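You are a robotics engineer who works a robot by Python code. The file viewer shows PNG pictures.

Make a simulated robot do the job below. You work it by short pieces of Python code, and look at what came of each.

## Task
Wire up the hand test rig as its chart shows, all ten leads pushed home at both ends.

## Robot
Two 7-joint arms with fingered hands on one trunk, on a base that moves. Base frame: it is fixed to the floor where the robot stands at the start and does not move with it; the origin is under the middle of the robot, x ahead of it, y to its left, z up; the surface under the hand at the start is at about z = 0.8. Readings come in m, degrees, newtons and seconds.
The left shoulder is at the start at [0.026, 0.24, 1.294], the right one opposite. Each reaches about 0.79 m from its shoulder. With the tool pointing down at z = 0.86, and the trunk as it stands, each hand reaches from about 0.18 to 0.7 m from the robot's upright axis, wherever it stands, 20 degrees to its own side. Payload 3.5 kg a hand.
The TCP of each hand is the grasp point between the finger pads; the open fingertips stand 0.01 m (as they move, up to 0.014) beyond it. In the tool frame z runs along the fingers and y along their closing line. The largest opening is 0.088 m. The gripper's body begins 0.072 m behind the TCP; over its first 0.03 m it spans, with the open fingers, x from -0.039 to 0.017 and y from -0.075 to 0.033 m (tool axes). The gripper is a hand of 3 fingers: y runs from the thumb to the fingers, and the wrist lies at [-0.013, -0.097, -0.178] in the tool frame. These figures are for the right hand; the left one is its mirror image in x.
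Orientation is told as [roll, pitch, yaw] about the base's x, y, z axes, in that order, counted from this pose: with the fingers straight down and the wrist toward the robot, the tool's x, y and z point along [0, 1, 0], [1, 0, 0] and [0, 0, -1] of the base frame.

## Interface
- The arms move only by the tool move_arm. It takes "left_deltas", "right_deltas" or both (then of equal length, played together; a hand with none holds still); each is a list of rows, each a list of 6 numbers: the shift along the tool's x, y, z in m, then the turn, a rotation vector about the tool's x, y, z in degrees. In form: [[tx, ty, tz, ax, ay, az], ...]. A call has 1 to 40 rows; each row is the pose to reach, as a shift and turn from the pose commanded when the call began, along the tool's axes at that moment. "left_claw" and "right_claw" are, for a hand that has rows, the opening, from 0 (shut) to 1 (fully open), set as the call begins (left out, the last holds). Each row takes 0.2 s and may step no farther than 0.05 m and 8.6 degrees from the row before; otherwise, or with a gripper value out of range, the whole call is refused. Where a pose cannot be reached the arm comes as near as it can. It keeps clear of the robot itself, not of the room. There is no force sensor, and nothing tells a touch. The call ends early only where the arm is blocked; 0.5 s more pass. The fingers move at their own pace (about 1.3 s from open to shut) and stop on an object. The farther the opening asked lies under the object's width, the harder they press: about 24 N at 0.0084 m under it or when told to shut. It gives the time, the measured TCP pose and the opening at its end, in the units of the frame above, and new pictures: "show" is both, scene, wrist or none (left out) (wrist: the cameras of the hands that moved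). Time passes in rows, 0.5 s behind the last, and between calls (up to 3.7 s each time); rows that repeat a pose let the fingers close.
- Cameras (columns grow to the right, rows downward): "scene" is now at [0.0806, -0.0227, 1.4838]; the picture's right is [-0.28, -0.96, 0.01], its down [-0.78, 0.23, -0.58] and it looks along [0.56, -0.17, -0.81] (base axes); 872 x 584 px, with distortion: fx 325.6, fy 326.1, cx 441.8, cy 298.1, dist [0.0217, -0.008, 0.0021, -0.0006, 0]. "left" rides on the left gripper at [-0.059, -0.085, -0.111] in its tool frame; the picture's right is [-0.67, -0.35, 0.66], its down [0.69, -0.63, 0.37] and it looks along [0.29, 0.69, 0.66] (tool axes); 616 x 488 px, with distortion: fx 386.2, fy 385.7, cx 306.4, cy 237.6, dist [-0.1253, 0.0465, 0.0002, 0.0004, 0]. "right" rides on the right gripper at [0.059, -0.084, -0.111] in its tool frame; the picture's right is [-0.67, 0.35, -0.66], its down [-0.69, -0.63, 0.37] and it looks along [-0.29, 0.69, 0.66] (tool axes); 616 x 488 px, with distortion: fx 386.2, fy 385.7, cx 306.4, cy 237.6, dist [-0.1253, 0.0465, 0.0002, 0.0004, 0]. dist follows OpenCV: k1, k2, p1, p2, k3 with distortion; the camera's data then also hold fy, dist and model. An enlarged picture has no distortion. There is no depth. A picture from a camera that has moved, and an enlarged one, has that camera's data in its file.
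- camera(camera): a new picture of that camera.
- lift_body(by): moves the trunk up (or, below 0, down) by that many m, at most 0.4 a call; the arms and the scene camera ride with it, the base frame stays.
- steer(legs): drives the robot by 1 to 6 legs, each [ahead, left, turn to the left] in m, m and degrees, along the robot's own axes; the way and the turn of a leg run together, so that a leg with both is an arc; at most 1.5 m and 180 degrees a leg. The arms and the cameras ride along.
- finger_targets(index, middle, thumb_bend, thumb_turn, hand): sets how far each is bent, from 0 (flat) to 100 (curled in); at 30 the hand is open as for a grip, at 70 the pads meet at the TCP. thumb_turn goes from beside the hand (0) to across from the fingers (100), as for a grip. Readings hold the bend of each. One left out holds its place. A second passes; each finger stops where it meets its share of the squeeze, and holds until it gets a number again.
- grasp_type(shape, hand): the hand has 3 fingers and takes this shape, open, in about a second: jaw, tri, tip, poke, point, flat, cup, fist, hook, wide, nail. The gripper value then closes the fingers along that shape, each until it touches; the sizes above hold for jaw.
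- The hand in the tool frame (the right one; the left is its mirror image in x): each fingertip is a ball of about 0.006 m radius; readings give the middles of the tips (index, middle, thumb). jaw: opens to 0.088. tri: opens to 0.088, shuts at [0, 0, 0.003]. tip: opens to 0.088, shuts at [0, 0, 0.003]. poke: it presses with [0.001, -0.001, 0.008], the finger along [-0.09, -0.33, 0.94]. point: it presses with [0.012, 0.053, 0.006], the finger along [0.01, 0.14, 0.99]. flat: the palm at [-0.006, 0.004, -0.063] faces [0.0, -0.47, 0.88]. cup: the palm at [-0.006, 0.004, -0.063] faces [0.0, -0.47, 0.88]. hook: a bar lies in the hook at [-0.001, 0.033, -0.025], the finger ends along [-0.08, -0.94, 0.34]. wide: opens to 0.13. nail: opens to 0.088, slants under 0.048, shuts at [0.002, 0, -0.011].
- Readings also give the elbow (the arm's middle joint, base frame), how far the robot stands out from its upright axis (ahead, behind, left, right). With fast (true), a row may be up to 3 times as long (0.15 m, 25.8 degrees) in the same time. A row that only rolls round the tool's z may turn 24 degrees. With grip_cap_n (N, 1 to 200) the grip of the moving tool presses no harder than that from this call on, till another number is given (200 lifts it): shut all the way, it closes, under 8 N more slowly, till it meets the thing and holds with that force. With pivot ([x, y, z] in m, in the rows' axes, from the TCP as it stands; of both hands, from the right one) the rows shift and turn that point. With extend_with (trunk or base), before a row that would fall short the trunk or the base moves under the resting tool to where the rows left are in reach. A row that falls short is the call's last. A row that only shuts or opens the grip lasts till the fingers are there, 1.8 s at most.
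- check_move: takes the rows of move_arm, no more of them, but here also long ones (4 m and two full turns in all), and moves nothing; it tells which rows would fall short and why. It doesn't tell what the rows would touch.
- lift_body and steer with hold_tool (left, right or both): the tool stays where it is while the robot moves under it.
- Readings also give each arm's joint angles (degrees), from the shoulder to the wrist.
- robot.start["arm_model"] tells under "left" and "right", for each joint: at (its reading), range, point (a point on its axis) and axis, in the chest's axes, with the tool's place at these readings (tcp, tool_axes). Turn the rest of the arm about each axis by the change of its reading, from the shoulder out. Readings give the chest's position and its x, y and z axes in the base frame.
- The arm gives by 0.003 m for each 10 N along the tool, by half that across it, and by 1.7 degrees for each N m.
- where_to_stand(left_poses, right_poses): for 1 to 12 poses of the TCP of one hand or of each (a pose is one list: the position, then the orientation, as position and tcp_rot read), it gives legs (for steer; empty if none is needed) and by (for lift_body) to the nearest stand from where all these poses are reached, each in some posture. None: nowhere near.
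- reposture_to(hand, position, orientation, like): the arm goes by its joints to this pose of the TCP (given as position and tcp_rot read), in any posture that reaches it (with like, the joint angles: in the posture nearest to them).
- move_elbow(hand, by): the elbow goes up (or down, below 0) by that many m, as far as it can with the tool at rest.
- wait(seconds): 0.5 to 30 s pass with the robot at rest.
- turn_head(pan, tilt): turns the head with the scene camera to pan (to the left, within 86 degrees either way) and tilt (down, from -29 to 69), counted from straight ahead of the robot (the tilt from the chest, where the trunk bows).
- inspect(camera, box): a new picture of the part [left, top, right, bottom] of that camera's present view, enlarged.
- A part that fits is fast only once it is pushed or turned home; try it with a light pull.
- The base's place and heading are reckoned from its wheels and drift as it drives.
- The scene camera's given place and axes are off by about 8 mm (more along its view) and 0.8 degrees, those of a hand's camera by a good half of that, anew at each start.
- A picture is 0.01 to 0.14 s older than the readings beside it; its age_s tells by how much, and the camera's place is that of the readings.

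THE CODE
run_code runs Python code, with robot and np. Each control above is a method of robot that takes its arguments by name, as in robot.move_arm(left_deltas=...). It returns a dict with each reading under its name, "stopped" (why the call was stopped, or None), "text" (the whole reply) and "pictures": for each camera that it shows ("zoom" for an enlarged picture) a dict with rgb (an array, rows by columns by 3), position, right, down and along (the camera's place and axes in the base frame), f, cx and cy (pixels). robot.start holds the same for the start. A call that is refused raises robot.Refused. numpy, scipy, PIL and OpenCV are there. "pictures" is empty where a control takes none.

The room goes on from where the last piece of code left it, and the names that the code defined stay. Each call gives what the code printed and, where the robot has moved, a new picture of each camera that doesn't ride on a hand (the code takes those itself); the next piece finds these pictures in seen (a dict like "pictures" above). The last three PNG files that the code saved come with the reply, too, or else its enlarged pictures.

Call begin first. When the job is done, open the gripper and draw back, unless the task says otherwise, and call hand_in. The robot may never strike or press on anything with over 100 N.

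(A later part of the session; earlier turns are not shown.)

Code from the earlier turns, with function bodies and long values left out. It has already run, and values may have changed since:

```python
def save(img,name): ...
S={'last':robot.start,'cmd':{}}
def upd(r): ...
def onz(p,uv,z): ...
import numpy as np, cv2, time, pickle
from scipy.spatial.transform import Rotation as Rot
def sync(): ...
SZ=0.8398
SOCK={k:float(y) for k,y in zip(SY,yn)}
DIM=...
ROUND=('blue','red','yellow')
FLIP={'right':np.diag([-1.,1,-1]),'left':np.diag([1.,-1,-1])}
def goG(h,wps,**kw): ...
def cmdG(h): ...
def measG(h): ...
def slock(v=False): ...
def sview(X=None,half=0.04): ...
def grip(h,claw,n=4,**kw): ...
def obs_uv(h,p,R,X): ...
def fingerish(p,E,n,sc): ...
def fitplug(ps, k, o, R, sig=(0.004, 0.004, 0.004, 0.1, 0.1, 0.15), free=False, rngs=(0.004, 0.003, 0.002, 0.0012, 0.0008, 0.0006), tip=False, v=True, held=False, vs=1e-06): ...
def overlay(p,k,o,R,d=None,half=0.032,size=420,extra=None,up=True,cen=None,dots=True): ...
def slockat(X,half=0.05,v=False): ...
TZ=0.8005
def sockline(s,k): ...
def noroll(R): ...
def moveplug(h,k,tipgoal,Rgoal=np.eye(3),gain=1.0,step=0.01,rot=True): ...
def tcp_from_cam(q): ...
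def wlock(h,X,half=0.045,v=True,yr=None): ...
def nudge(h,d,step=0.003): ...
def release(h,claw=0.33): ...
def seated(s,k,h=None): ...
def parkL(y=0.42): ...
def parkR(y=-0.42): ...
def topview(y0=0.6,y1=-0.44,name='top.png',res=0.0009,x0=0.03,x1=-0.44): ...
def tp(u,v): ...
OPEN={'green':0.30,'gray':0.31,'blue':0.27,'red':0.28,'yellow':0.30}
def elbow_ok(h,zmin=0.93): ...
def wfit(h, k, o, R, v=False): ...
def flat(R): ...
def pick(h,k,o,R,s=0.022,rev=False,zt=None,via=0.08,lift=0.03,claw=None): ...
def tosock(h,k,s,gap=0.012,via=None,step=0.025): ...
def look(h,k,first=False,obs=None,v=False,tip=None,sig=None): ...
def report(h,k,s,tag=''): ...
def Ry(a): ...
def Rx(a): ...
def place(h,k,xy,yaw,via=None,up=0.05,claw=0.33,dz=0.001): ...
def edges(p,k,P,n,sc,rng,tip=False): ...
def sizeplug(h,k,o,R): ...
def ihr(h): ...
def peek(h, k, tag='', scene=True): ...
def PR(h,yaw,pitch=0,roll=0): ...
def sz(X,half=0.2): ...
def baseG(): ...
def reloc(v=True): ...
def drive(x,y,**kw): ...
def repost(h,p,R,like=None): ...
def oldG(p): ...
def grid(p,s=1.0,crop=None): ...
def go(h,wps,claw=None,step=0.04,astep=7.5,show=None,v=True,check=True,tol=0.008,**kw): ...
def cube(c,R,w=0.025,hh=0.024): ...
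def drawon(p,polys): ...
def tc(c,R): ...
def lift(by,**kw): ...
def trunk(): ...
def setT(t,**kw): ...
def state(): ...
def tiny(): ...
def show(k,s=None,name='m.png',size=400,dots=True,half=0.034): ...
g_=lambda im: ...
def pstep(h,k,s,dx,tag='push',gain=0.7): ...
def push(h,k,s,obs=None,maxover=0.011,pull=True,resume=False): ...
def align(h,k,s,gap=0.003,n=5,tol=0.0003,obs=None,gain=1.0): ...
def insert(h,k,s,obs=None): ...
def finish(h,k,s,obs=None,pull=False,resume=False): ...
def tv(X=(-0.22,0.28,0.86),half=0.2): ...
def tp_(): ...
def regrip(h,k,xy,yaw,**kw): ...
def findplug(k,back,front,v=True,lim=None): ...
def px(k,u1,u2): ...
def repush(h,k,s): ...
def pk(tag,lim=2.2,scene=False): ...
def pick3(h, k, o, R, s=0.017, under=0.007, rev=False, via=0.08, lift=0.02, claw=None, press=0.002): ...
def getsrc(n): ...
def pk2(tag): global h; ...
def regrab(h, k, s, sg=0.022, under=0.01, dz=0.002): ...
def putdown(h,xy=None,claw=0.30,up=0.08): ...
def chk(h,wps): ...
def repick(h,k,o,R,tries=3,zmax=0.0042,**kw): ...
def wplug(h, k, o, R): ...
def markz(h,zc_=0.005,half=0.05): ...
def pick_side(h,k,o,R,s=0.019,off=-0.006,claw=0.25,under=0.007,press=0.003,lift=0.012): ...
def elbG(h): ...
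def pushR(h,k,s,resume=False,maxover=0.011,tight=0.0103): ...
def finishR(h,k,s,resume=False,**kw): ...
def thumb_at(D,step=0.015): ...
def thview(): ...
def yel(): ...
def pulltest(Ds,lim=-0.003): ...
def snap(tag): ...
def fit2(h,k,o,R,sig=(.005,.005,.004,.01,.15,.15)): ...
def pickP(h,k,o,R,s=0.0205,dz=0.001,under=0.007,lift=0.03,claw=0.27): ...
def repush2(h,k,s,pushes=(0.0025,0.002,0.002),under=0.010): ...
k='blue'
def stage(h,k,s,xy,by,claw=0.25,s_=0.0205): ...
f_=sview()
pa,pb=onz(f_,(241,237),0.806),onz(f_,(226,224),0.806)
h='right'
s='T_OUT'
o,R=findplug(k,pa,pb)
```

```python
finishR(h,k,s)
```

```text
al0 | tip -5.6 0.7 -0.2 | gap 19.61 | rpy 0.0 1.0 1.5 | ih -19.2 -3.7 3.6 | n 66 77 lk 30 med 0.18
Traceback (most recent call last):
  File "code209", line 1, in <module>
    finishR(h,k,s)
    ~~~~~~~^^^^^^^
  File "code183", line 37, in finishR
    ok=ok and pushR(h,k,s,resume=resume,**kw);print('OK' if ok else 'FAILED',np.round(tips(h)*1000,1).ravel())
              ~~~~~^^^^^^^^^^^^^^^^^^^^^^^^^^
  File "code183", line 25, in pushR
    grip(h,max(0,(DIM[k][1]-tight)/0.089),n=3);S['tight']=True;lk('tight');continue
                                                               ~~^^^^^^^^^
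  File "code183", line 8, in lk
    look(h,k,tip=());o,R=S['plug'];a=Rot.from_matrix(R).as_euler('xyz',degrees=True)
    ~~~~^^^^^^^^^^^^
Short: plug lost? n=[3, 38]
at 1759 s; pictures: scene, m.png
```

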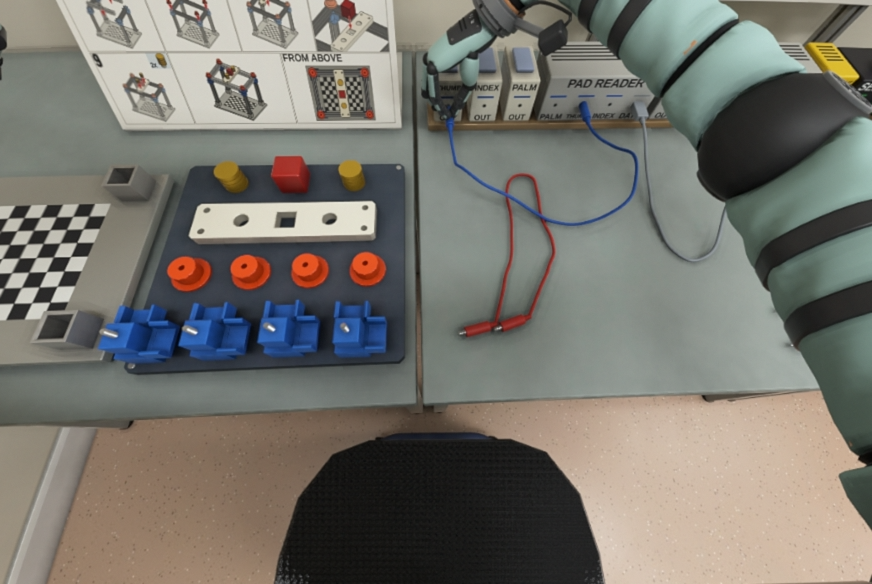

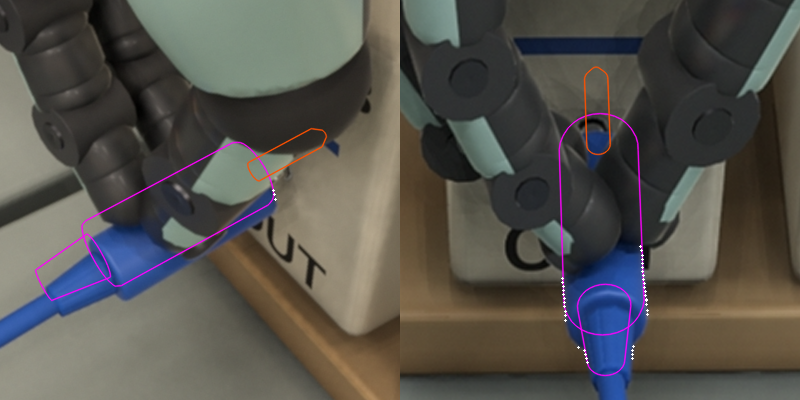

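```python
grip(h,0.22,n=3)
def insock(h,k,s,gap=0.005):
    X=np.array([-gap,SOCK[s],SZ]);slock();pw=wlock(h,X+[-0.012,0,0],v=False);ps=[pw,slockat(X+[-0.012,0,0],0.05,False)]
    o,R,d=fitplug(ps,k,X,np.eye(3),sig=(.004,.001,.001,.01,.1,.1),rngs=(.005,.003,.002,.0012,.0008,.0006),held=True,tip=(),vs=0.0002,v=False)
    R=noroll(R) if k in ROUND else R;S['plug']=(o,R);S['ps']=ps;S['tcpG']=pw['tcp'];report(h,k,s,'in');print('tcp',np.round((pw['tcp'][0]-[0,SOCK[s],SZ])*1000,1));return o,R
o,R=insock(h,k,s);show(k,s,size=300)
```

```text
in | tip 8.3 -0.5 0.4 | gap 5.70 | rpy 0.0 -2.0 0.1 | ih -17.8 -3.8 3.0 | n 88 126 lk 19 med 0.19
tcp [-21.8   2.2   2.2]
at 1760 s; pictures: scene, m.png
```

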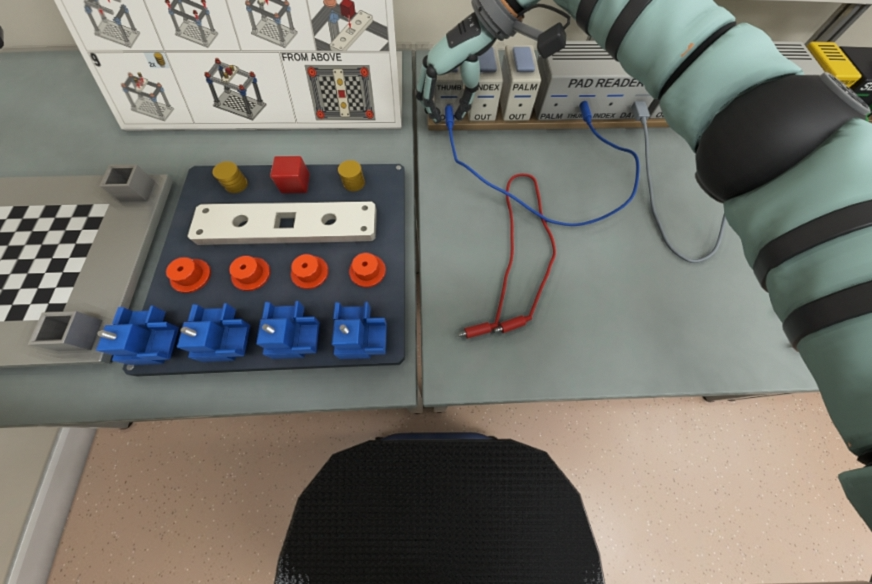

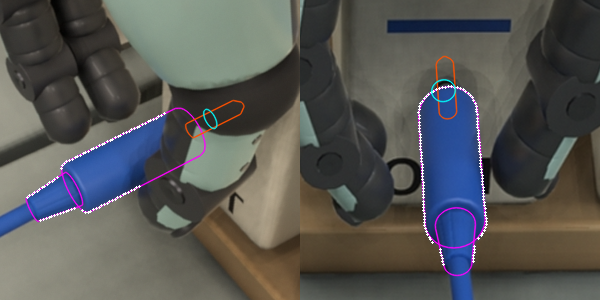

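```python
regrab(h,k,s,sg=0.0215,under=0.0095,dz=0.0);S['tight']=True;finishR(h,k,s,resume=True)
```

```text
regrab | tip 7.8 -0.2 0.8 | gap 6.22 | rpy 0.0 0.6 1.7 | ih -21.4 -1.4 -0.8 | n 58 87 lk 23 med 0.22
 g5.9 ov1.9 ih20.1/-0.8 p-0 y0 |  g5.3 ov3.5 ih18.6/-1.4 p-1 y-2 |  g4.7 ov5.1 ih17.7/-1.4 p0 y-2 |  g4.3 ov6.9 ih14.0/-4.9 p2 y-1 |  g4.5 ov9.3 ih12.5/-6.6 p2 y-1 |  g4.6 ov11.6 ih10.2/-8.1 p2 y-1
TOO HARD | tip 9.4 -0.5 0.6 | gap 4.55 | rpy 0.0 2.4 -1.0 | ih -10.2 -0.7 -8.1 | n 91 104 lk 27 med 0.20
FAILED [ 5.4  6.6  3.7 -9.2  5.7  2.6  0.1 -6.1  2.3]
at 1768 s; pictures: scene, m.png
```

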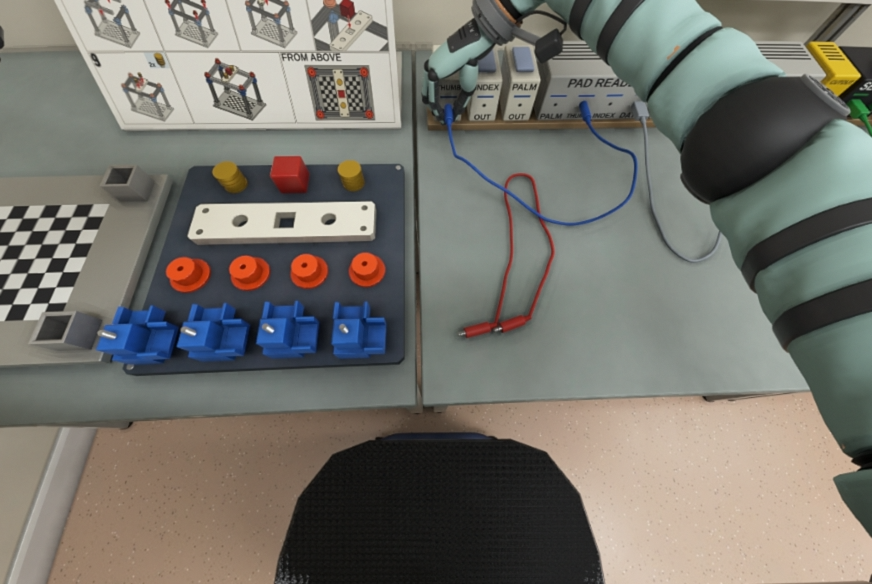

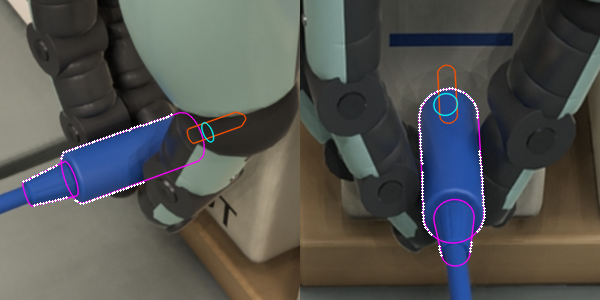

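```python
def stroke(h,k,s,extra=0.004,dz=0.0013,under=0.0095,sg=0.022):
    regrab(h,k,s,sg=sg,under=under,dz=dz);g0=-S['plug'][0][0];log=[]
    for dx in(g0+extra,0.0018):
        nudge(h,[dx,0,0],0.01);look(h,k,tip=());log.append('g%.2f ih%.1f/%.1f'%(-S['plug'][0][0]*1000,abs(S['ih'][0][0])*1000,S['ih'][0][2]*1000))
        if -S['plug'][0][0]>0.002: break
    print(log);ok=-S['plug'][0][0]<0.0007
    if ok: nudge(h,[-0.0015,0,0]);release(h,OPEN[k]+0.02);seated(s,k)
    show(k,s,size=300);return ok
nudge(h,[-0.003,0,0]);stroke(h,k,s)
```

```text
regrab | tip 9.2 -0.3 0.7 | gap 4.80 | rpy 0.0 1.9 0.6 | ih -22.6 -1.1 0.4 | n 54 77 lk 23 med 0.19
['g4.65 ih17.8/0.9']
at 1775 s; pictures: scene, m.png
```

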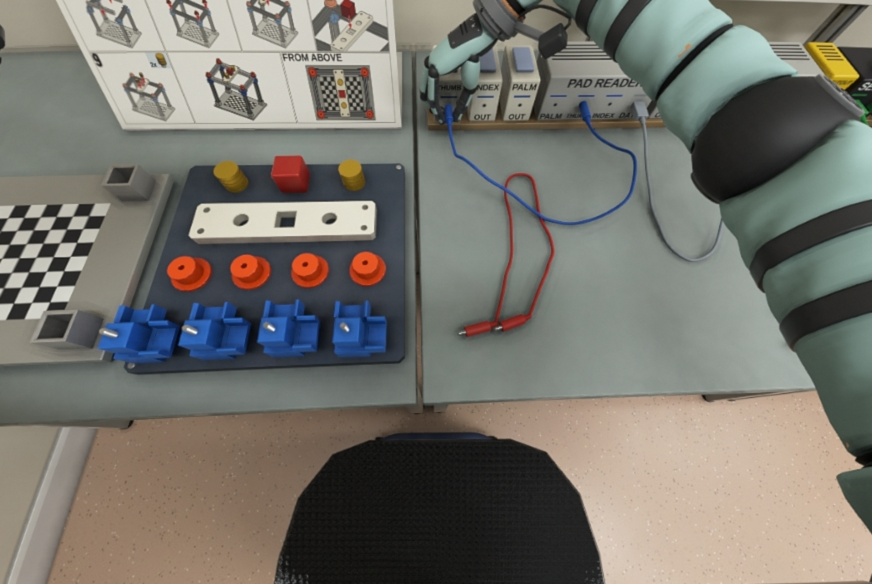

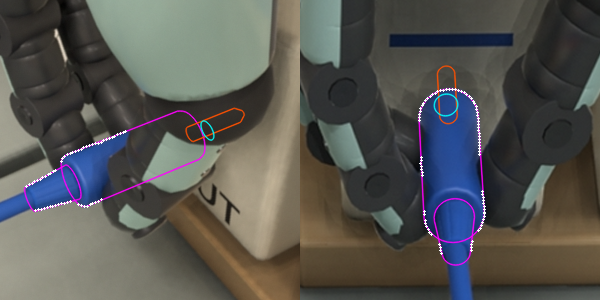

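```python
def level_push(h,k,s,n=7,first=0.003):
    log=[]
    def lk():
        look(h,k,tip=());o,R=S['plug'];a=Rot.from_matrix(R).as_euler('xyz',degrees=True);g=-o[0]
        log.append('g%.1f ih%.1f/%.1f p%.1f y%.1f'%(g*1000,abs(S['ih'][0][0])*1000,S['ih'][0][2]*1000,a[1],a[2]));return g,a
    g,a=lk();done=0
    for i in range(n):
        lat=np.array([0,np.clip(a[2]*0.0004,-0.0009,0.0009),np.clip(-a[1]*0.0004,-0.0009,0.0009)])
        dx=0 if i==0 and max(abs(a[1:]))>1.2 else(first if i<2 else 0.0022)
        nudge(h,lat+[dx,0,0]);g,a=lk()
        if g<0.0006: done+=1
        if done==2 or abs(S['ih'][0][0])<0.014 or not -0.003<S['ih'][0][2]<0.0052: break
    print(' | '.join(log));ok=g<0.0006
    if ok: nudge(h,[-0.0015,0,0]);release(h,OPEN[k]+0.02);seated(s,k)
    show(k,s,size=300);return ok
nudge(h,[-0.003,0,0]);regrab(h,k,s,sg=0.023,under=0.0095,dz=0.0026);level_push(h,k,s)
```

```text
regrab | tip 9.2 -0.2 0.8 | gap 4.76 | rpy 0.0 1.6 1.0 | ih -22.3 -1.4 0.4 | n 55 79 lk 24 med 0.24
g4.8 ih22.3/0.4 p1.6 y1.0 | g4.9 ih22.2/-0.0 p0.1 y0.2 | g4.8 ih20.4/0.3 p0.9 y0.6 | g4.4 ih19.6/0.1 p0.3 y-0.9 | g3.9 ih18.3/0.5 p1.5 y-0.7 | g-0.1 ih18.5/-0.1 p0.3 y0.3 | g-0.2 ih18.0/-0.3 p-0.5 y0.0
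seated T_OUT gap -0.99 dy dz [-0.35  0.15] rpy [-0.  -1.3  0.5] [124]
at 1787 s; pictures: scene, m.png
```

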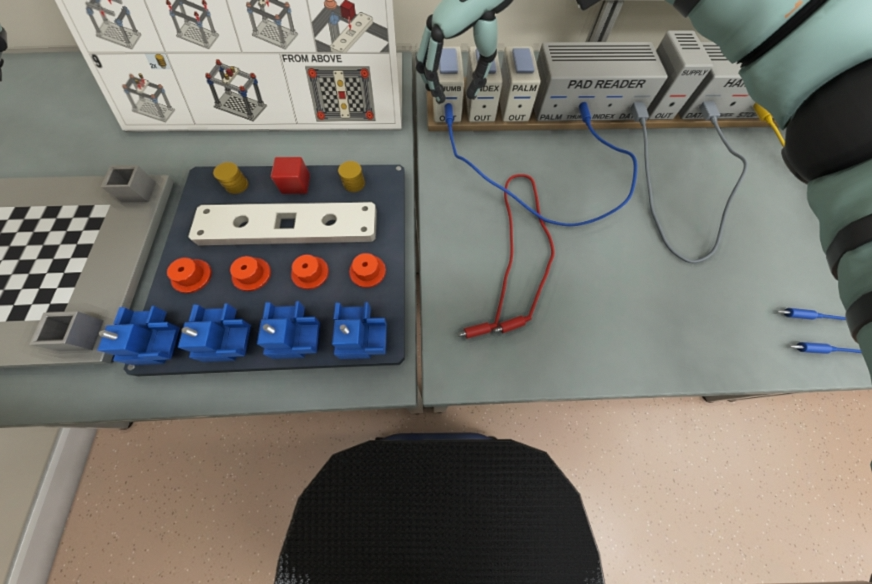

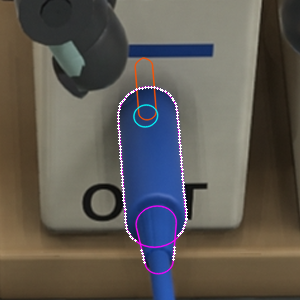

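```python
goG('right',[(np.array([-0.13,0.50,0.98]),PR('right',0,5)),(np.array([-0.19,0.30,1.02]),PR('right',-10))],v=False)
drive(-0.72,0.58);setT(-0.15);drive(-0.72,0.36);reloc(False);state()
_=topview(0.6,0.0,res=0.0006)
```

```text
base [-0.719  0.586 -1.701]
base [-0.723  0.357 -1.501]
trunk -0.150 base [-0.722  0.361 -1.638] l [-0.292  0.64   1.147] ez 1.21 J [63, 96, -23, 108, 155, -94, 3] r [-0.241  0.084  1.122] ez 1.18 J [78, 77, -38, 91, 156, -107, -9]
at 1795 s; pictures: scene, top.png
```

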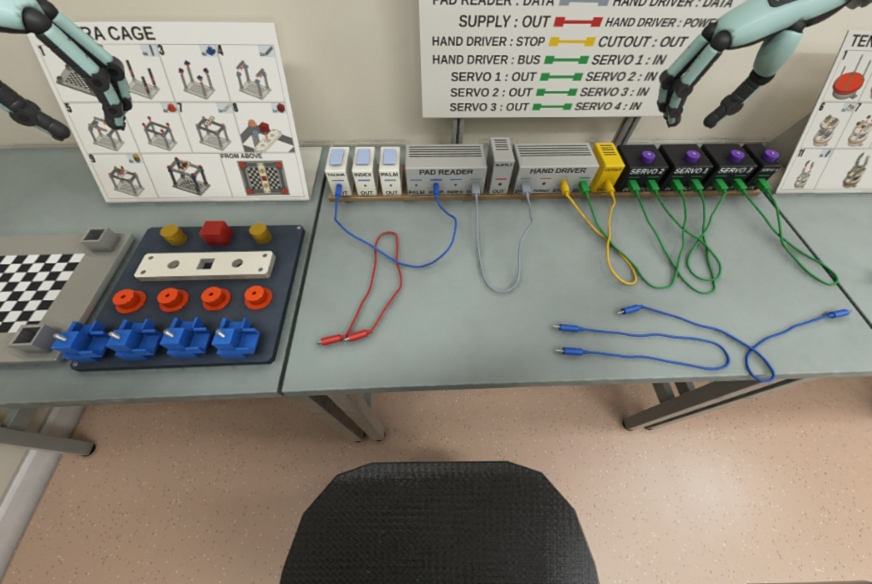

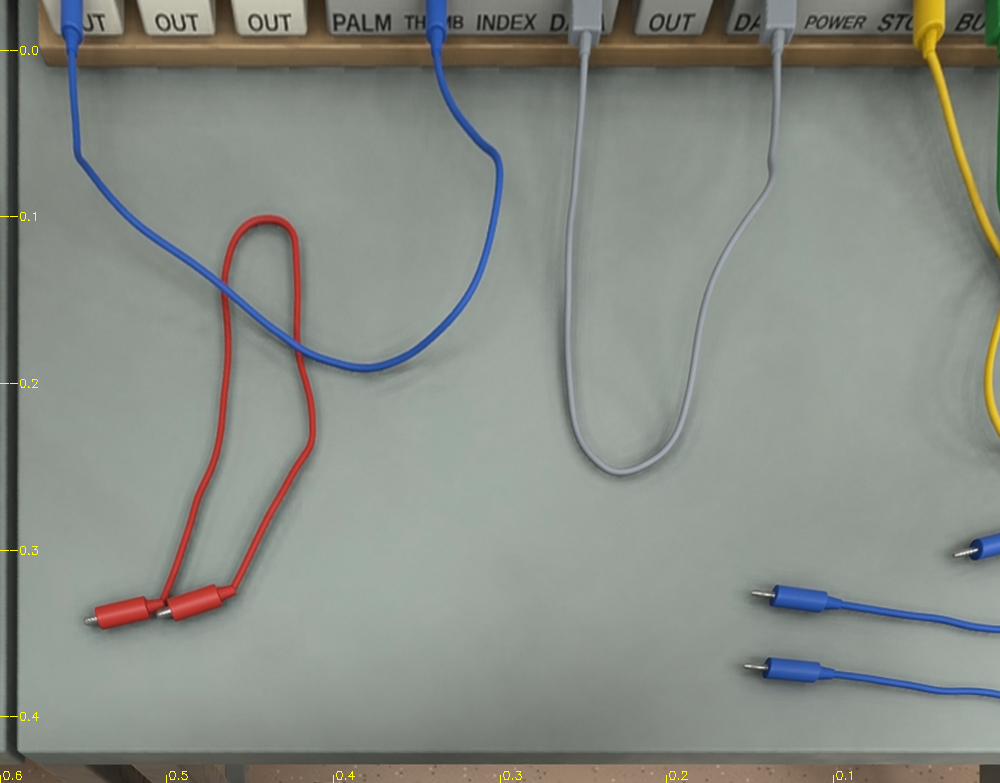

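```python
h='left';k='red';s='D_POW'
o,R=findplug(k,tp(217,594),tp(173,609))
setT(-0.12);goG(h,[(np.array([-0.32,0.50,0.95]),PR(h,95))],v=False)
if repick(h,k,o,R,s=0.0205,claw=0.25,lift=0.02,press=0.0035):
    goG(h,[(np.array([-0.32,0.42,0.85]),PR(h,70),0.02),(np.array([-0.28,0.36,0.86]),PR(h,25),0.02)],v=False)
    r=upd(robot.steer(legs=[[0.0,-0.15,0],[0.05,-0.17,0]]));sync();reloc(False);pk('a')
state();tiny()
```

```text
find red [-0.3367  0.4974  0.8068] yaw 109 pitch 1.5  {0: 536} [139] med 0.11
pick n 88 wrist-scene [ 1.6 -1.1  0.6] move [  1.8   1.  -15.3]
pick n 80 wrist-scene [ 0.8 -1.3  0.4] move [ 0.2  0.5 -6.1]
grip z 0.8106 w 0.0077 0.0058 [[-4.5, 9.3, 4.3], [8.8, 9.2, 3.5], [-0.3, -12.1, 2.2]]
up t1808 z0.83 | x 21.4 y -3.1 z 2.4 [0.8 0.3] [62] [ -4   9   4   9   9   4   0 -12   2]
a t1815 z0.86 | x 21.7 y -3.8 z 2.8 [1.  0.2] [60] [ -5   9   4  10   9   4   2 -13   4]
trunk -0.121 base [-0.682  0.042 -1.327] l [-0.239  0.041  0.858] ez 1.14 J [81, 47, -90, 109, 69, -42, 41] r [-0.199 -0.236  1.152] ez 1.21 J [76, 74, -38, 88, 155, -108, -9]
at 1816 s; pictures: scene
```

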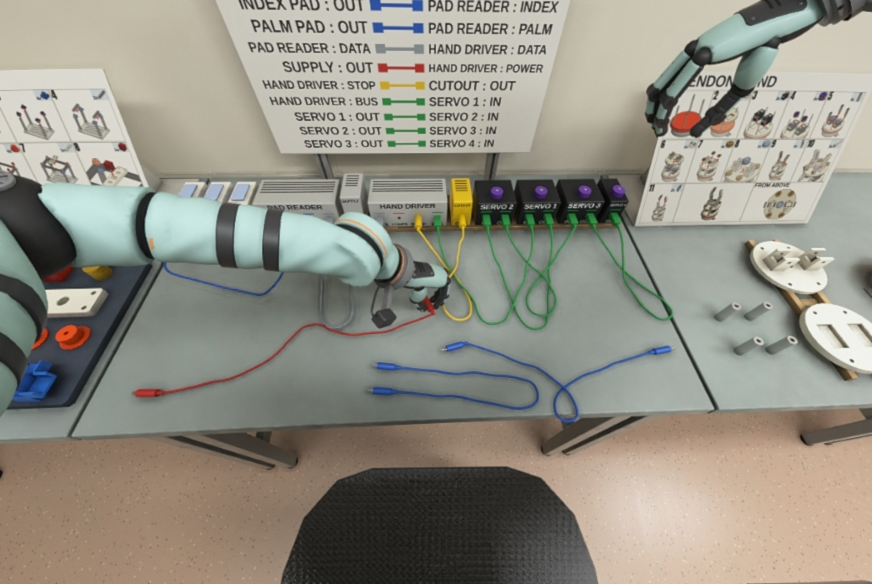

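```python
goG(h,[(np.array([-0.12,0.035,0.875]),PR(h,5),0.02),(np.array([-0.10,0.10,0.86]),PR(h,0),0.02)],v=False)
setT(-0.25,hold_tool='left');drive(-0.662,0.045,hold_tool='left');reloc(False)
ez=S['last'][h+'_elbow'][2]
if ez>1.06: upd(robot.move_elbow(hand=h,by=1.03-ez))
pk('b')
tosock(h,k,s,gap=0.009,step=0.015);look(h,k,first=True);report(h,k,s);show(k,s,size=300);state()
```

```text
base [-0.66   0.044 -1.727]
b t1824 z0.86 | x 21.6 y -4.0 z 2.7 [1.1 0.5] [63] [ -5   9   4  10   9   4   1 -14   3]
 | tip -7.7 -2.7 -3.2 | gap 16.69 | rpy 0.0 1.5 -1.7 | ih 22.1 -2.2 5.3 | n 64 84 lk 48 med 0.19
trunk -0.247 base [-0.661  0.045 -1.732] l [-0.038  0.103  0.841] ez 1.03 J [96, 49, -70, 73, 137, -75, -31] r [-0.181 -0.231  1.022] ez 1.07 J [80, 85, -29, 101, 159, -106, -4]
at 1827 s; pictures: scene, m.png
```

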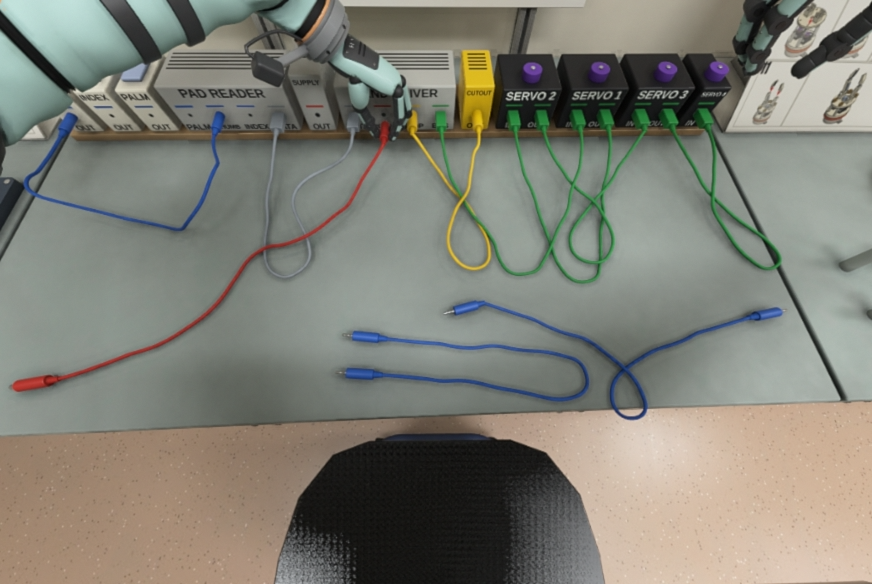

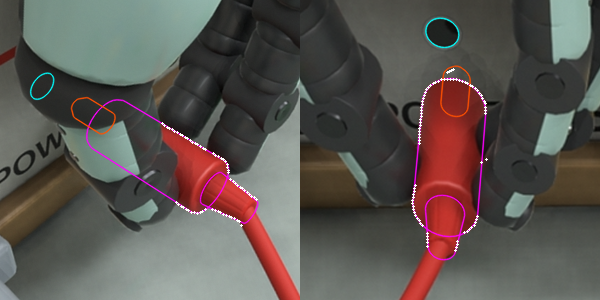

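```python
def enter(h,k,s):
    if not align(h,k,s,gap=0.003,n=6,gain=0.85): return False
    Lt=DIM[k][3];tipx=lambda:S['plug'][0][0]+Lt;x0,c0=S['plug'][0][0],cmdG(h)[0][0];over=lambda:(cmdG(h)[0][0]-c0)-(S['plug'][0][0]-x0);log=[]
    def lk():
        look(h,k,tip=());a=Rot.from_matrix(S['plug'][1]).as_euler('xyz',degrees=True);log.append('t%.1f ov%.1f ih%.1f/%.1f p%.1f y%.1f'%(tipx()*1000,over()*1000,abs(S['ih'][0][0])*1000,S['ih'][0][2]*1000,a[1],a[2]));return a
    moveplug(h,k,[0.003,SOCK[s],SZ],rot=False,step=0.003);a=lk()
    for i in range(8):
        if over()>0.0028 and(tipx()>0.0045 or over()>0.0045): break
        if -S['plug'][0][0]<0.0007: break
        o,R=S['plug'];lat=np.zeros(3)
        if tipx()>0.001: lat[1:]=np.clip(np.array([SOCK[s],SZ+0.0004])-(o-R[:,0]*0.018)[1:],-0.001,0.001)*0.6
        nudge(h,lat+[0.0022,0,0]);a=lk()
    print(' | '.join(log));return tipx()>0.0035
def insertR(h,k,s):
    if not enter(h,k,s): show(k,s,size=300);print('NOT IN');return False
    regrab(h,k,s,sg=0.023,under=0.0095,dz=0.0026);return level_push(h,k,s)
insertR(h,k,s)
```

```text
al0 | tip -3.9 -0.5 -0.0 | gap 12.89 | rpy 0.0 0.1 -0.2 | ih 22.2 -2.3 5.3 | n 65 91 lk 30 med 0.23
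Traceback (most recent call last):
  File "code217", line 17, in <module>
    insertR(h,k,s)
    ~~~~~~~^^^^^^^
  File "code217", line 15, in insertR
    if not enter(h,k,s): show(k,s,size=300);print('NOT IN');return False
           ~~~~~^^^^^^^
  File "code217", line 12, in enter
    nudge(h,lat+[0.0022,0,0]);a=lk()
                                ~~^^
  File "code217", line 5, in lk
    look(h,k,tip=());a=Rot.from_matrix(S['plug'][1]).as_euler('xyz',degrees=True);log.append('t%.1f ov%.1f ih%.1f/%.1f p%.1f y%.1f'%(tipx()*1000,over()*1000,abs(S['ih'][0][0])*1000,S['ih'][0][2]*1000,a[1],a[2]));return a
    ~~~~^^^^^^^^^^^^
Short: plug lost? n=[0, 0]
at 1831 s; pictures: scene, m.png
```

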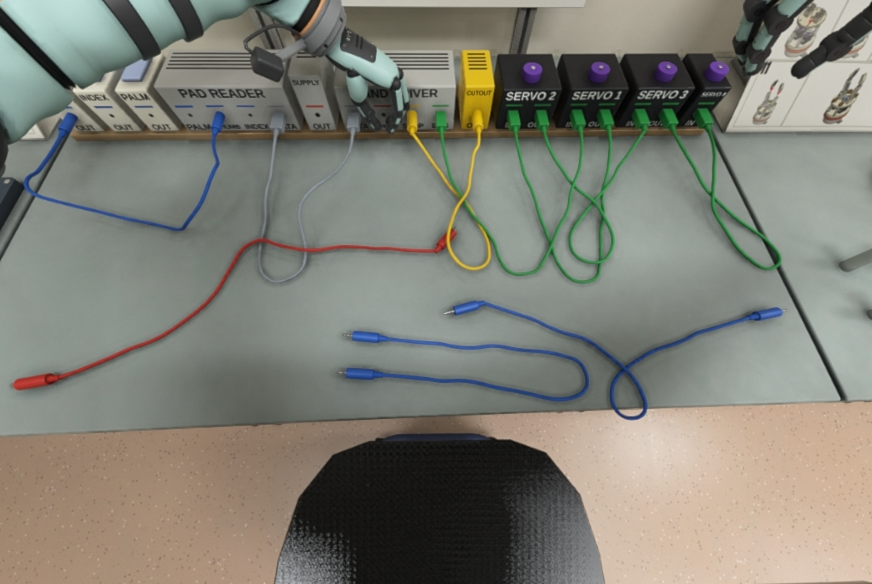

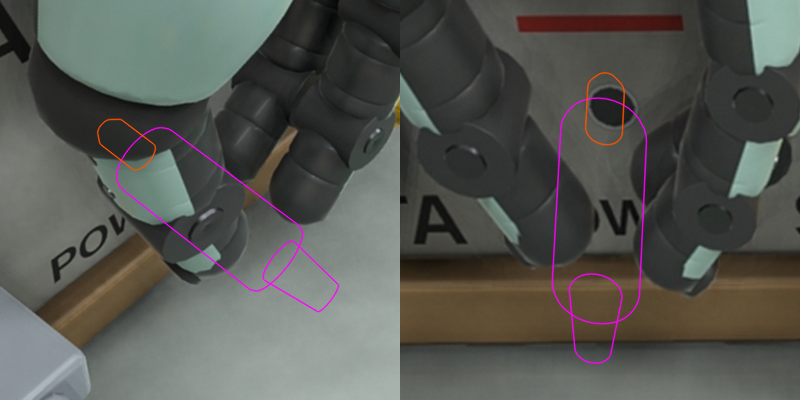

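```python
grip(h,0.26,n=2);pc,Rc=cmdG(h);goG(h,[(pc+[-0.01,0,0.025],Rc,0.012),(pc+[-0.08,0.02,0.12],Rc,0.025),(np.array([-0.2,0.36,1.0]),PR(h,25))],v=False)
drive(-0.668,0.155);reloc(False);state()
_=topview(0.28,-0.08,res=0.0004,x0=0.0,x1=-0.30)
```

```text
base [-0.668  0.161 -1.532]
trunk -0.246 base [-0.667  0.159 -1.493] l [-0.206  0.473  1.002] ez 1.13 J [98, 112, -66, 112, 158, -81, -17] r [-0.189 -0.117  1.022] ez 1.07 J [79, 85, -30, 100, 159, -106, -4]
at 1838 s; pictures: scene, top.png
```

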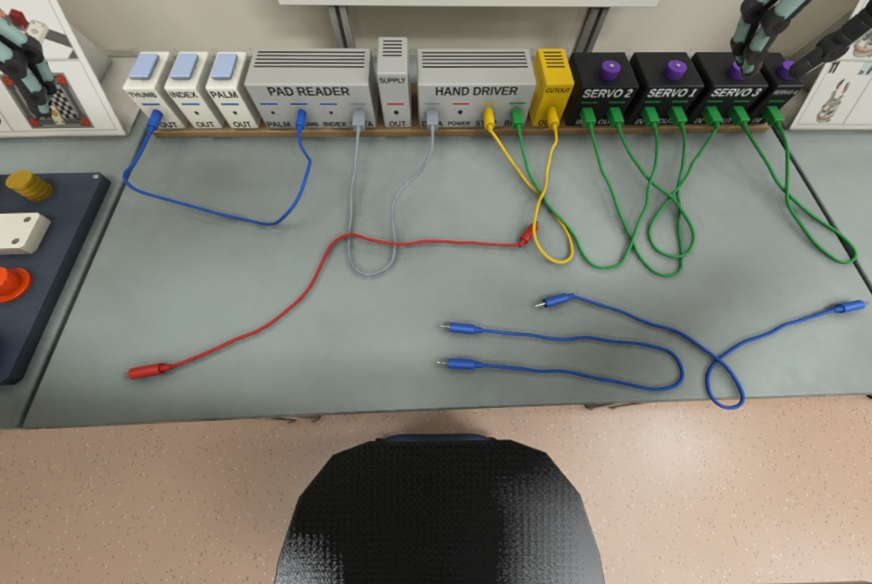

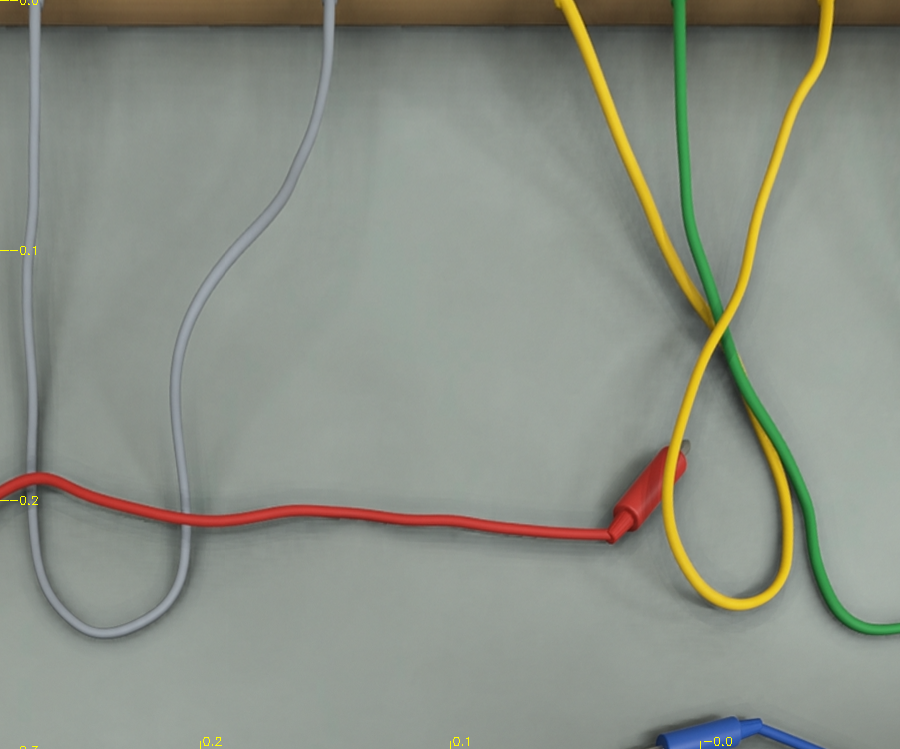

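```python
h='right';k='red'
o,R=findplug(k,tp(628,517),tp(675,455),lim=0.8);R=flat(R);Rt=R@FLIP[h];g=o-R[:,0]*0.033;g[2]=TZ+0.0095
goG(h,[(np.array([-0.21,0.0,0.95]),Rt),(g+[0,0,0.025],Rt,0.02)],claw=0.19,v=False);elbow_ok(h)
o1,R1,pt,_=wfit(h,k,o,R);g1=o1-R[:,0]*0.033;g1[2]=g[2];print(S['fitq']['n'],np.round((g1-pt)*1000,1));nudge(h,np.r_[(g1-pt)[:2],0]);nudge(h,[0,0,(g1-pt)[2]],0.006)
grip(h,0.055,n=5);i1,_=markz(h)
pc,Rc=cmdG(h);goG(h,[(pc-R[:,0]*0.025+[0,0,0.002],Rc,0.008),(pc+[-0.01,0.075,0.002],PR(h,-25),0.01)],v=False);i2,_=markz(h)
grip(h,0.25,n=3);nudge(h,[0,0,0.05],0.012);save(np.hstack([i1,i2])[::2,::2],'m.png')
```

```text
find red [-0.1842  0.0108  0.8068] yaw -40 pitch 2.0  {0: 261} [112] med 0.27
[59] [ -0.7   0.3 -25.5]
at 1854 s; pictures: scene, m.png
```

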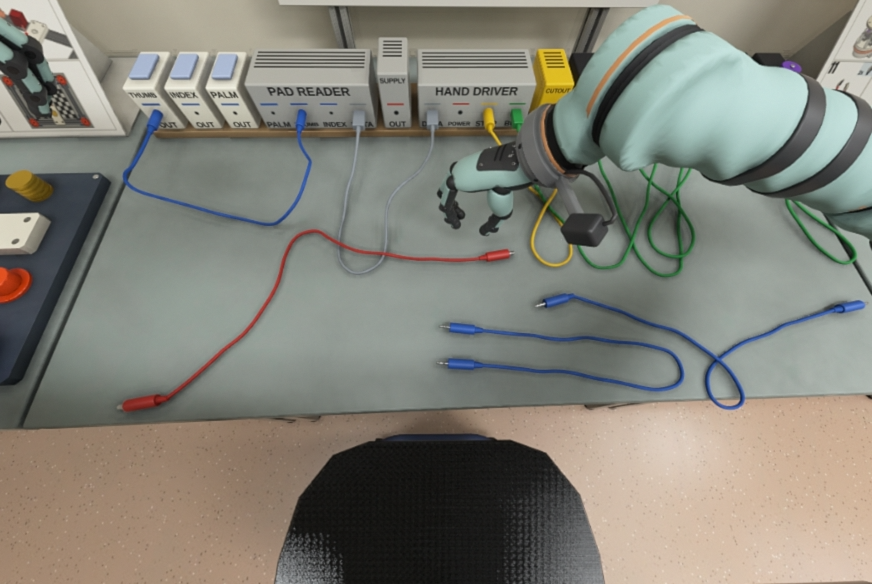

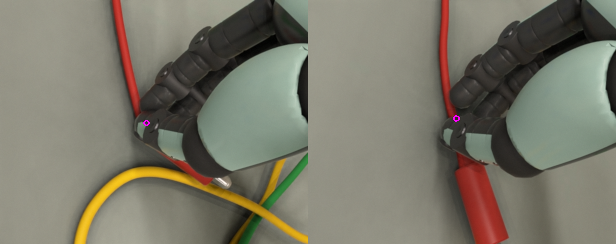

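```python
o,R=px(k,(487,257),(508,254))
if repick(h,k,o,R,s=0.0205,claw=0.25,lift=0.02,press=0.0035):
    goG(h,[(np.array([-0.15,0.08,0.84]),PR(h,-45),0.015),(np.array([-0.06,0.095,0.845]),PR(h,-5),0.015),(np.array([-0.085,0.10,0.835]),PR(h,0),0.015)],v=False);pk('a')
    putdown(h,claw=0.25,up=0.07)
tiny()
```

```text
find red [-0.2273  0.0531  0.8068] yaw -82 pitch 0.0  {0: 0} [0] med 9.00
Traceback (most recent call last):
  File "code220", line 1, in <module>
    o,R=px(k,(487,257),(508,254))
        ~~^^^^^^^^^^^^^^^^^^^^^^^
Short: poor plug fit
at 1866 s; pictures: m.png
```

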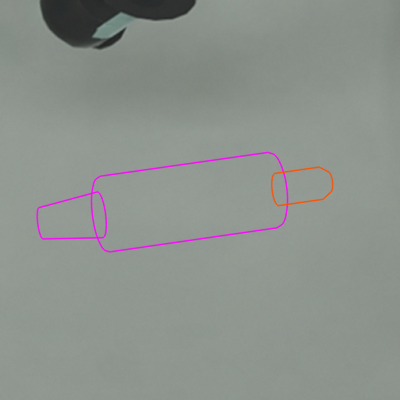

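```python
f_=sview();save(f_['rgb'],'m.png')
```

```text
at 1866 s; pictures: m.png
```

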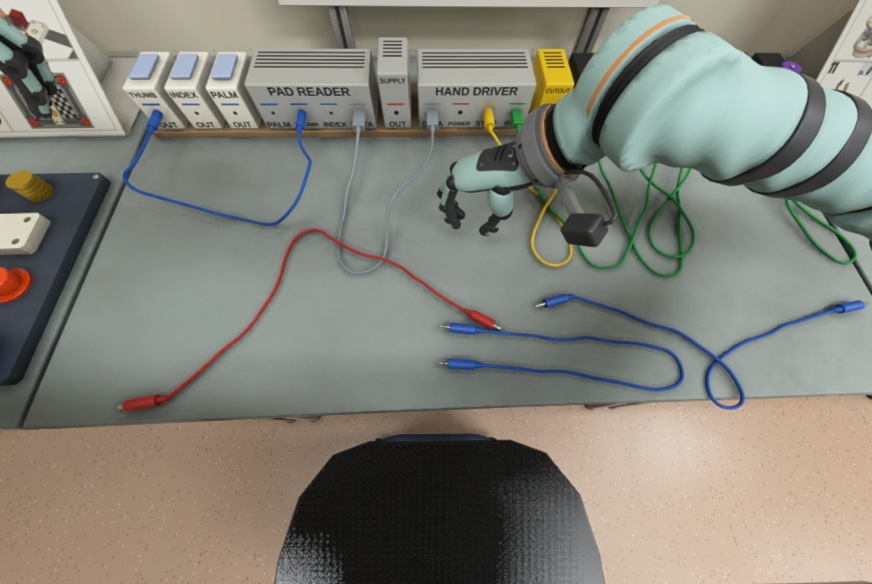

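```python
pa,pb=onz(f_,(156,401),0.807),onz(f_,(125,405),0.807);print(pa,pb)
goG('right',[(np.array([-0.2,0.0,0.98]),PR('right',-10))],v=False)
drive(-0.75,0.16);setT(-0.11);drive(-0.76,0.30);reloc(False)
h='left';s='SUP';o,R=findplug(k,pa,pb)
goG(h,[(np.array([-0.38,0.47,0.95]),PR(h,95))],v=False);state()
if repick(h,k,o,R,s=0.0205,claw=0.24,lift=0.015,press=0.003):
    goG(h,[(np.array([-0.33,0.43,0.835]),PR(h,70),0.015),(np.array([-0.24,0.40,0.845]),PR(h,30),0.015)],v=False);pk('a')
tiny()
```

```text
[-0.3991  0.458   0.807 ] [-0.4018  0.4889  0.807 ]
base [-0.755  0.164 -1.493]
base [-0.753  0.298 -1.393]
find red [-0.402   0.485   0.8068] yaw 99 pitch 1.5  {0: 383} [149] med 0.23
Traceback (most recent call last):
  File "code222", line 5, in <module>
    goG(h,[(np.array([-0.38,0.47,0.95]),PR(h,95))],v=False);state()
    ~~~^^^^^^^^^^^^^^^^^^^^^^^^^^^^^^^^^^^^^^^^^^^^^^^^^^^^
Short: CHECK: left hand would fall short: row 9, 10 (row 9: joint 4, 6 at its end (1 is at the shoulder); short by 0.009 m and 2.0 degrees; the last pose is in reach with the trunk moved by 0.05 m; with extend_with the robot looks for a place from which the rows are in reach)
at 1874 s; pictures: scene, 7148_zoom.png, 7150_zoom.png, 7152_zoom.png
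```

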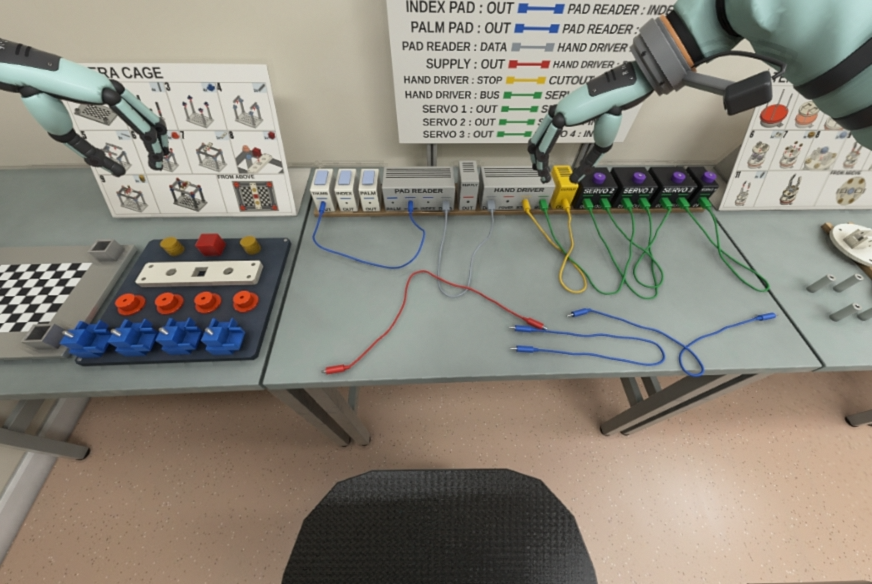

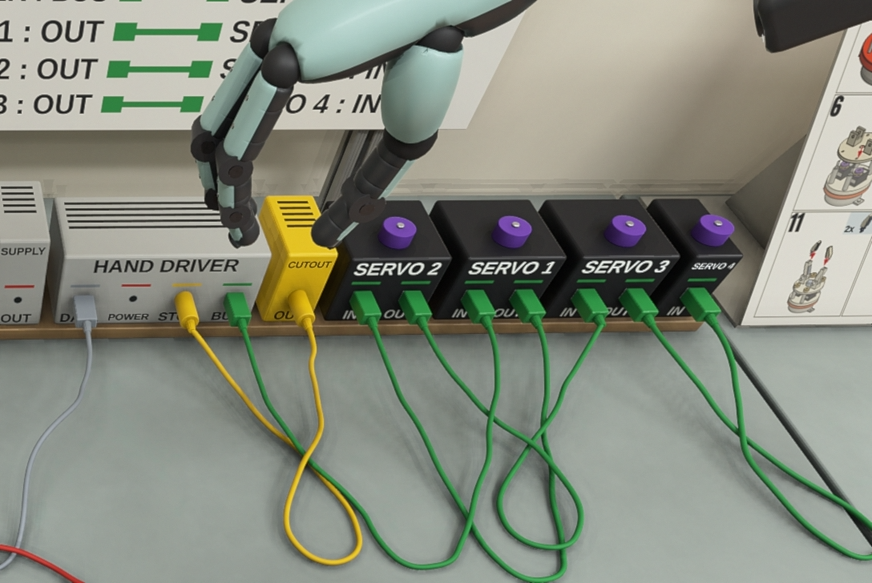

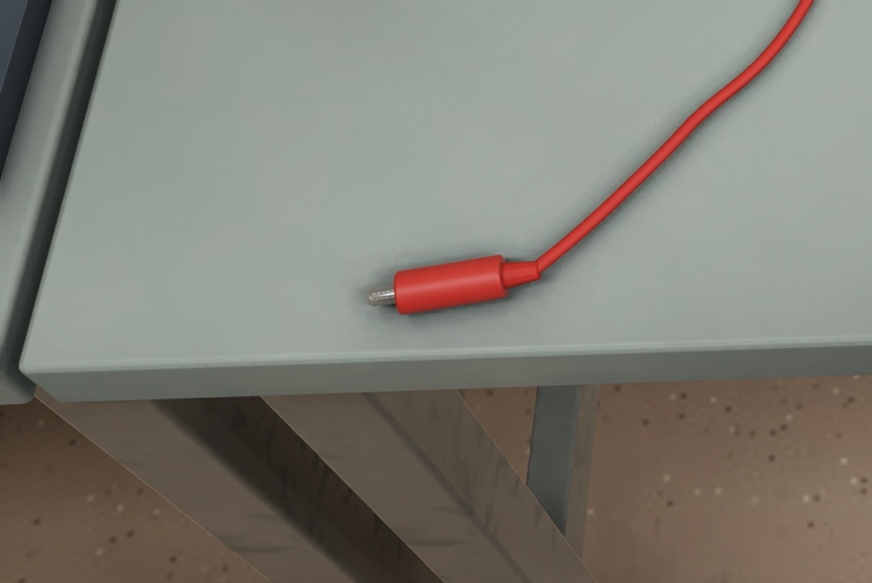

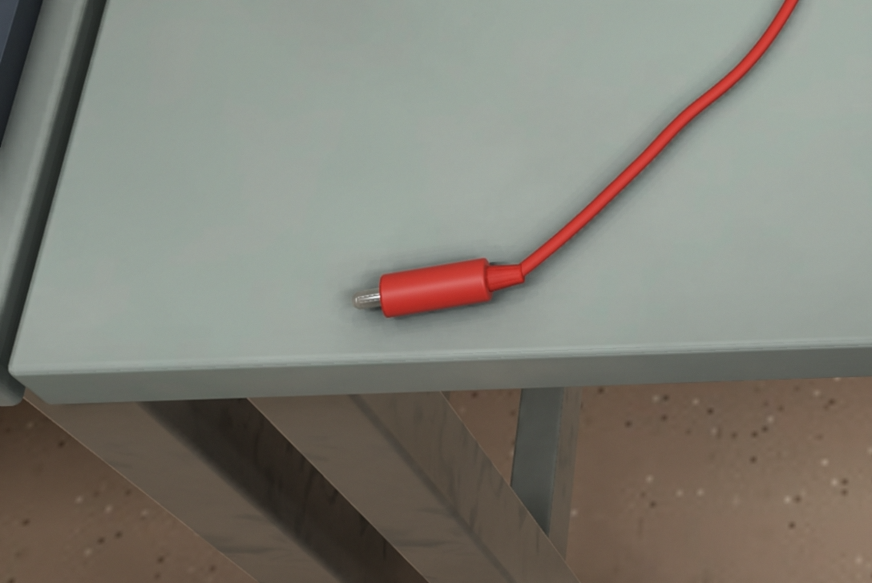

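```python
drive(-0.82,0.30);reloc(False);o,R=findplug(k,pa,pb)
goG(h,[(np.array([-0.38,0.47,0.93]),PR(h,95))],v=False);state()
pick(h,k,o,R,s=0.0205,tilt=0,under=0.007,press=0.003,lift=0.008,claw=0.24,via=0.05)
goG(h,[(np.array([-0.33,0.44,0.82]),PR(h,75),0.015),(np.array([-0.25,0.40,0.83]),PR(h,35),0.015)],v=False);pk('a')
tiny()
```

```text
base [-0.83   0.304 -1.657]
find red [-0.4016  0.4852  0.8068] yaw 99 pitch 2.2  {0: 391} [145] med 0.21
trunk -0.109 base [-0.827  0.304 -1.637] l [-0.38   0.469  0.932] ez 1.13 J [62, 64, -64, 131, 71, -104, 121] r [-0.356  0.143  1.116] ez 1.20 J [77, 64, -44, 101, 138, -91, -1]
pick n 98 wrist-scene [ 2.2 -2.7 -0.1] move [  1.7  -1.8 -14.1]
pick n 89 wrist-scene [ 1.4 -2.7  0.2] move [ 0.8  0.8 -6.5]
grip z 0.8100 w 0.0083 0.0071 [[-5.4, 8.6, 3.0], [8.6, 9.3, 3.4], [1.7, -12.2, 3.7]]
a t1888 z0.83 | x 21.0 y -2.7 z 1.2 [ 1.6 -1.2] [62] [ -5   9   4   9   9   3   0 -12   1]
at 1889 s; pictures: scene
```

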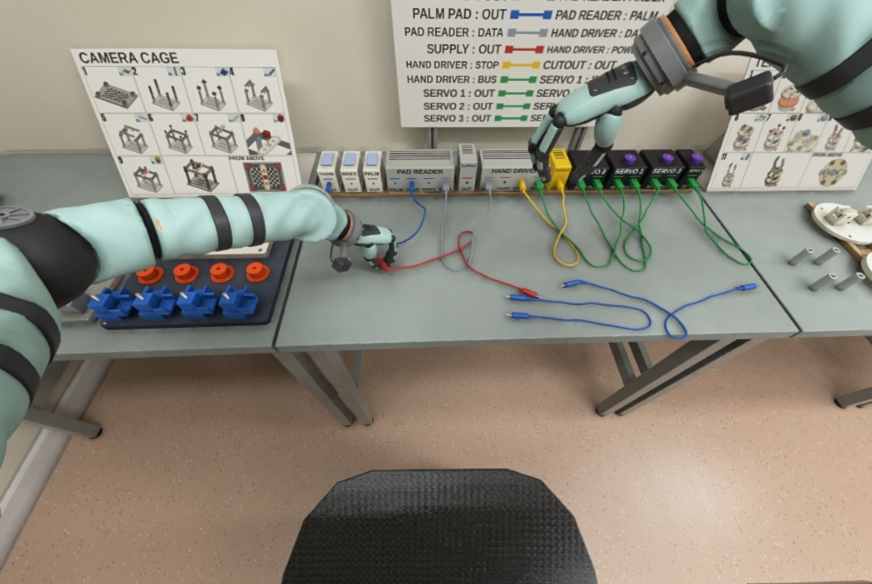

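```python
def reseat(h,k,press=0.0035,lift=0.025):
    pt=wlock(h,measG(h)[0]+[0.03,0,0],v=False)['tcp'][0];nudge(h,[0,0,TZ+0.0095-pt[2]],0.008)
    grip(h,(DIM[k][1]+0.003)/0.089,n=3);pt=wlock(h,measG(h)[0]+[0.03,0,0],v=False)['tcp'][0];nudge(h,[0,0,TZ+0.0088-press-min(pt[2],TZ+0.011)],0.003)
    grip(h,(DIM[k][1]-0.007)/0.089,n=5);nudge(h,[0,0,lift],0.009);oi,Ri=S['ih'];S['ih']=(np.r_[oi[0],oi[1],0.0025],FLIP[h].T);pk('reseat')
goG(h,[(np.array([-0.26,0.37,0.865]),PR(h,5),0.02)],v=False)
drive(-0.665,0.145);setT(-0.25,hold_tool='left');reloc(False)
ez=S['last'][h+'_elbow'][2]
if ez>1.06: upd(robot.move_elbow(hand=h,by=1.03-ez))
goG(h,[(np.array([-0.085,0.21,0.83]),PR(h,0),0.015)],v=False);pk('b');state()
reseat(h,k)
tosock(h,k,s,gap=0.008,step=0.015);look(h,k,first=True);report(h,k,s);show(k,s,size=300)
```

```text
base [-0.666  0.142 -1.937]
b t1898 z0.83 | x 21.0 y -3.0 z 0.4 [3.  0.8] [65] [ -5   9   3  10  10   3   0 -12   2]
trunk -0.250 base [-0.671  0.146 -1.9  ] l [-0.086  0.209  0.83 ] ez 1.02 J [92, 55, -68, 86, 132, -71, -24] r [-0.201 -0.014  0.976] ez 1.05 J [86, 75, -39, 114, 141, -89, 7]
reseat t1903 z0.83 | x 21.2 y -2.7 z 1.1 [ 1.9 -0.9] [66] [ -4   8   3  10   9   2   0 -12   2]
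 | tip -6.6 -0.2 -0.4 | gap 15.57 | rpy 0.0 -2.1 1.8 | ih 22.0 -1.9 2.3 | n 65 90 lk 12 med 0.23
at 1905 s; pictures: scene, m.png
```

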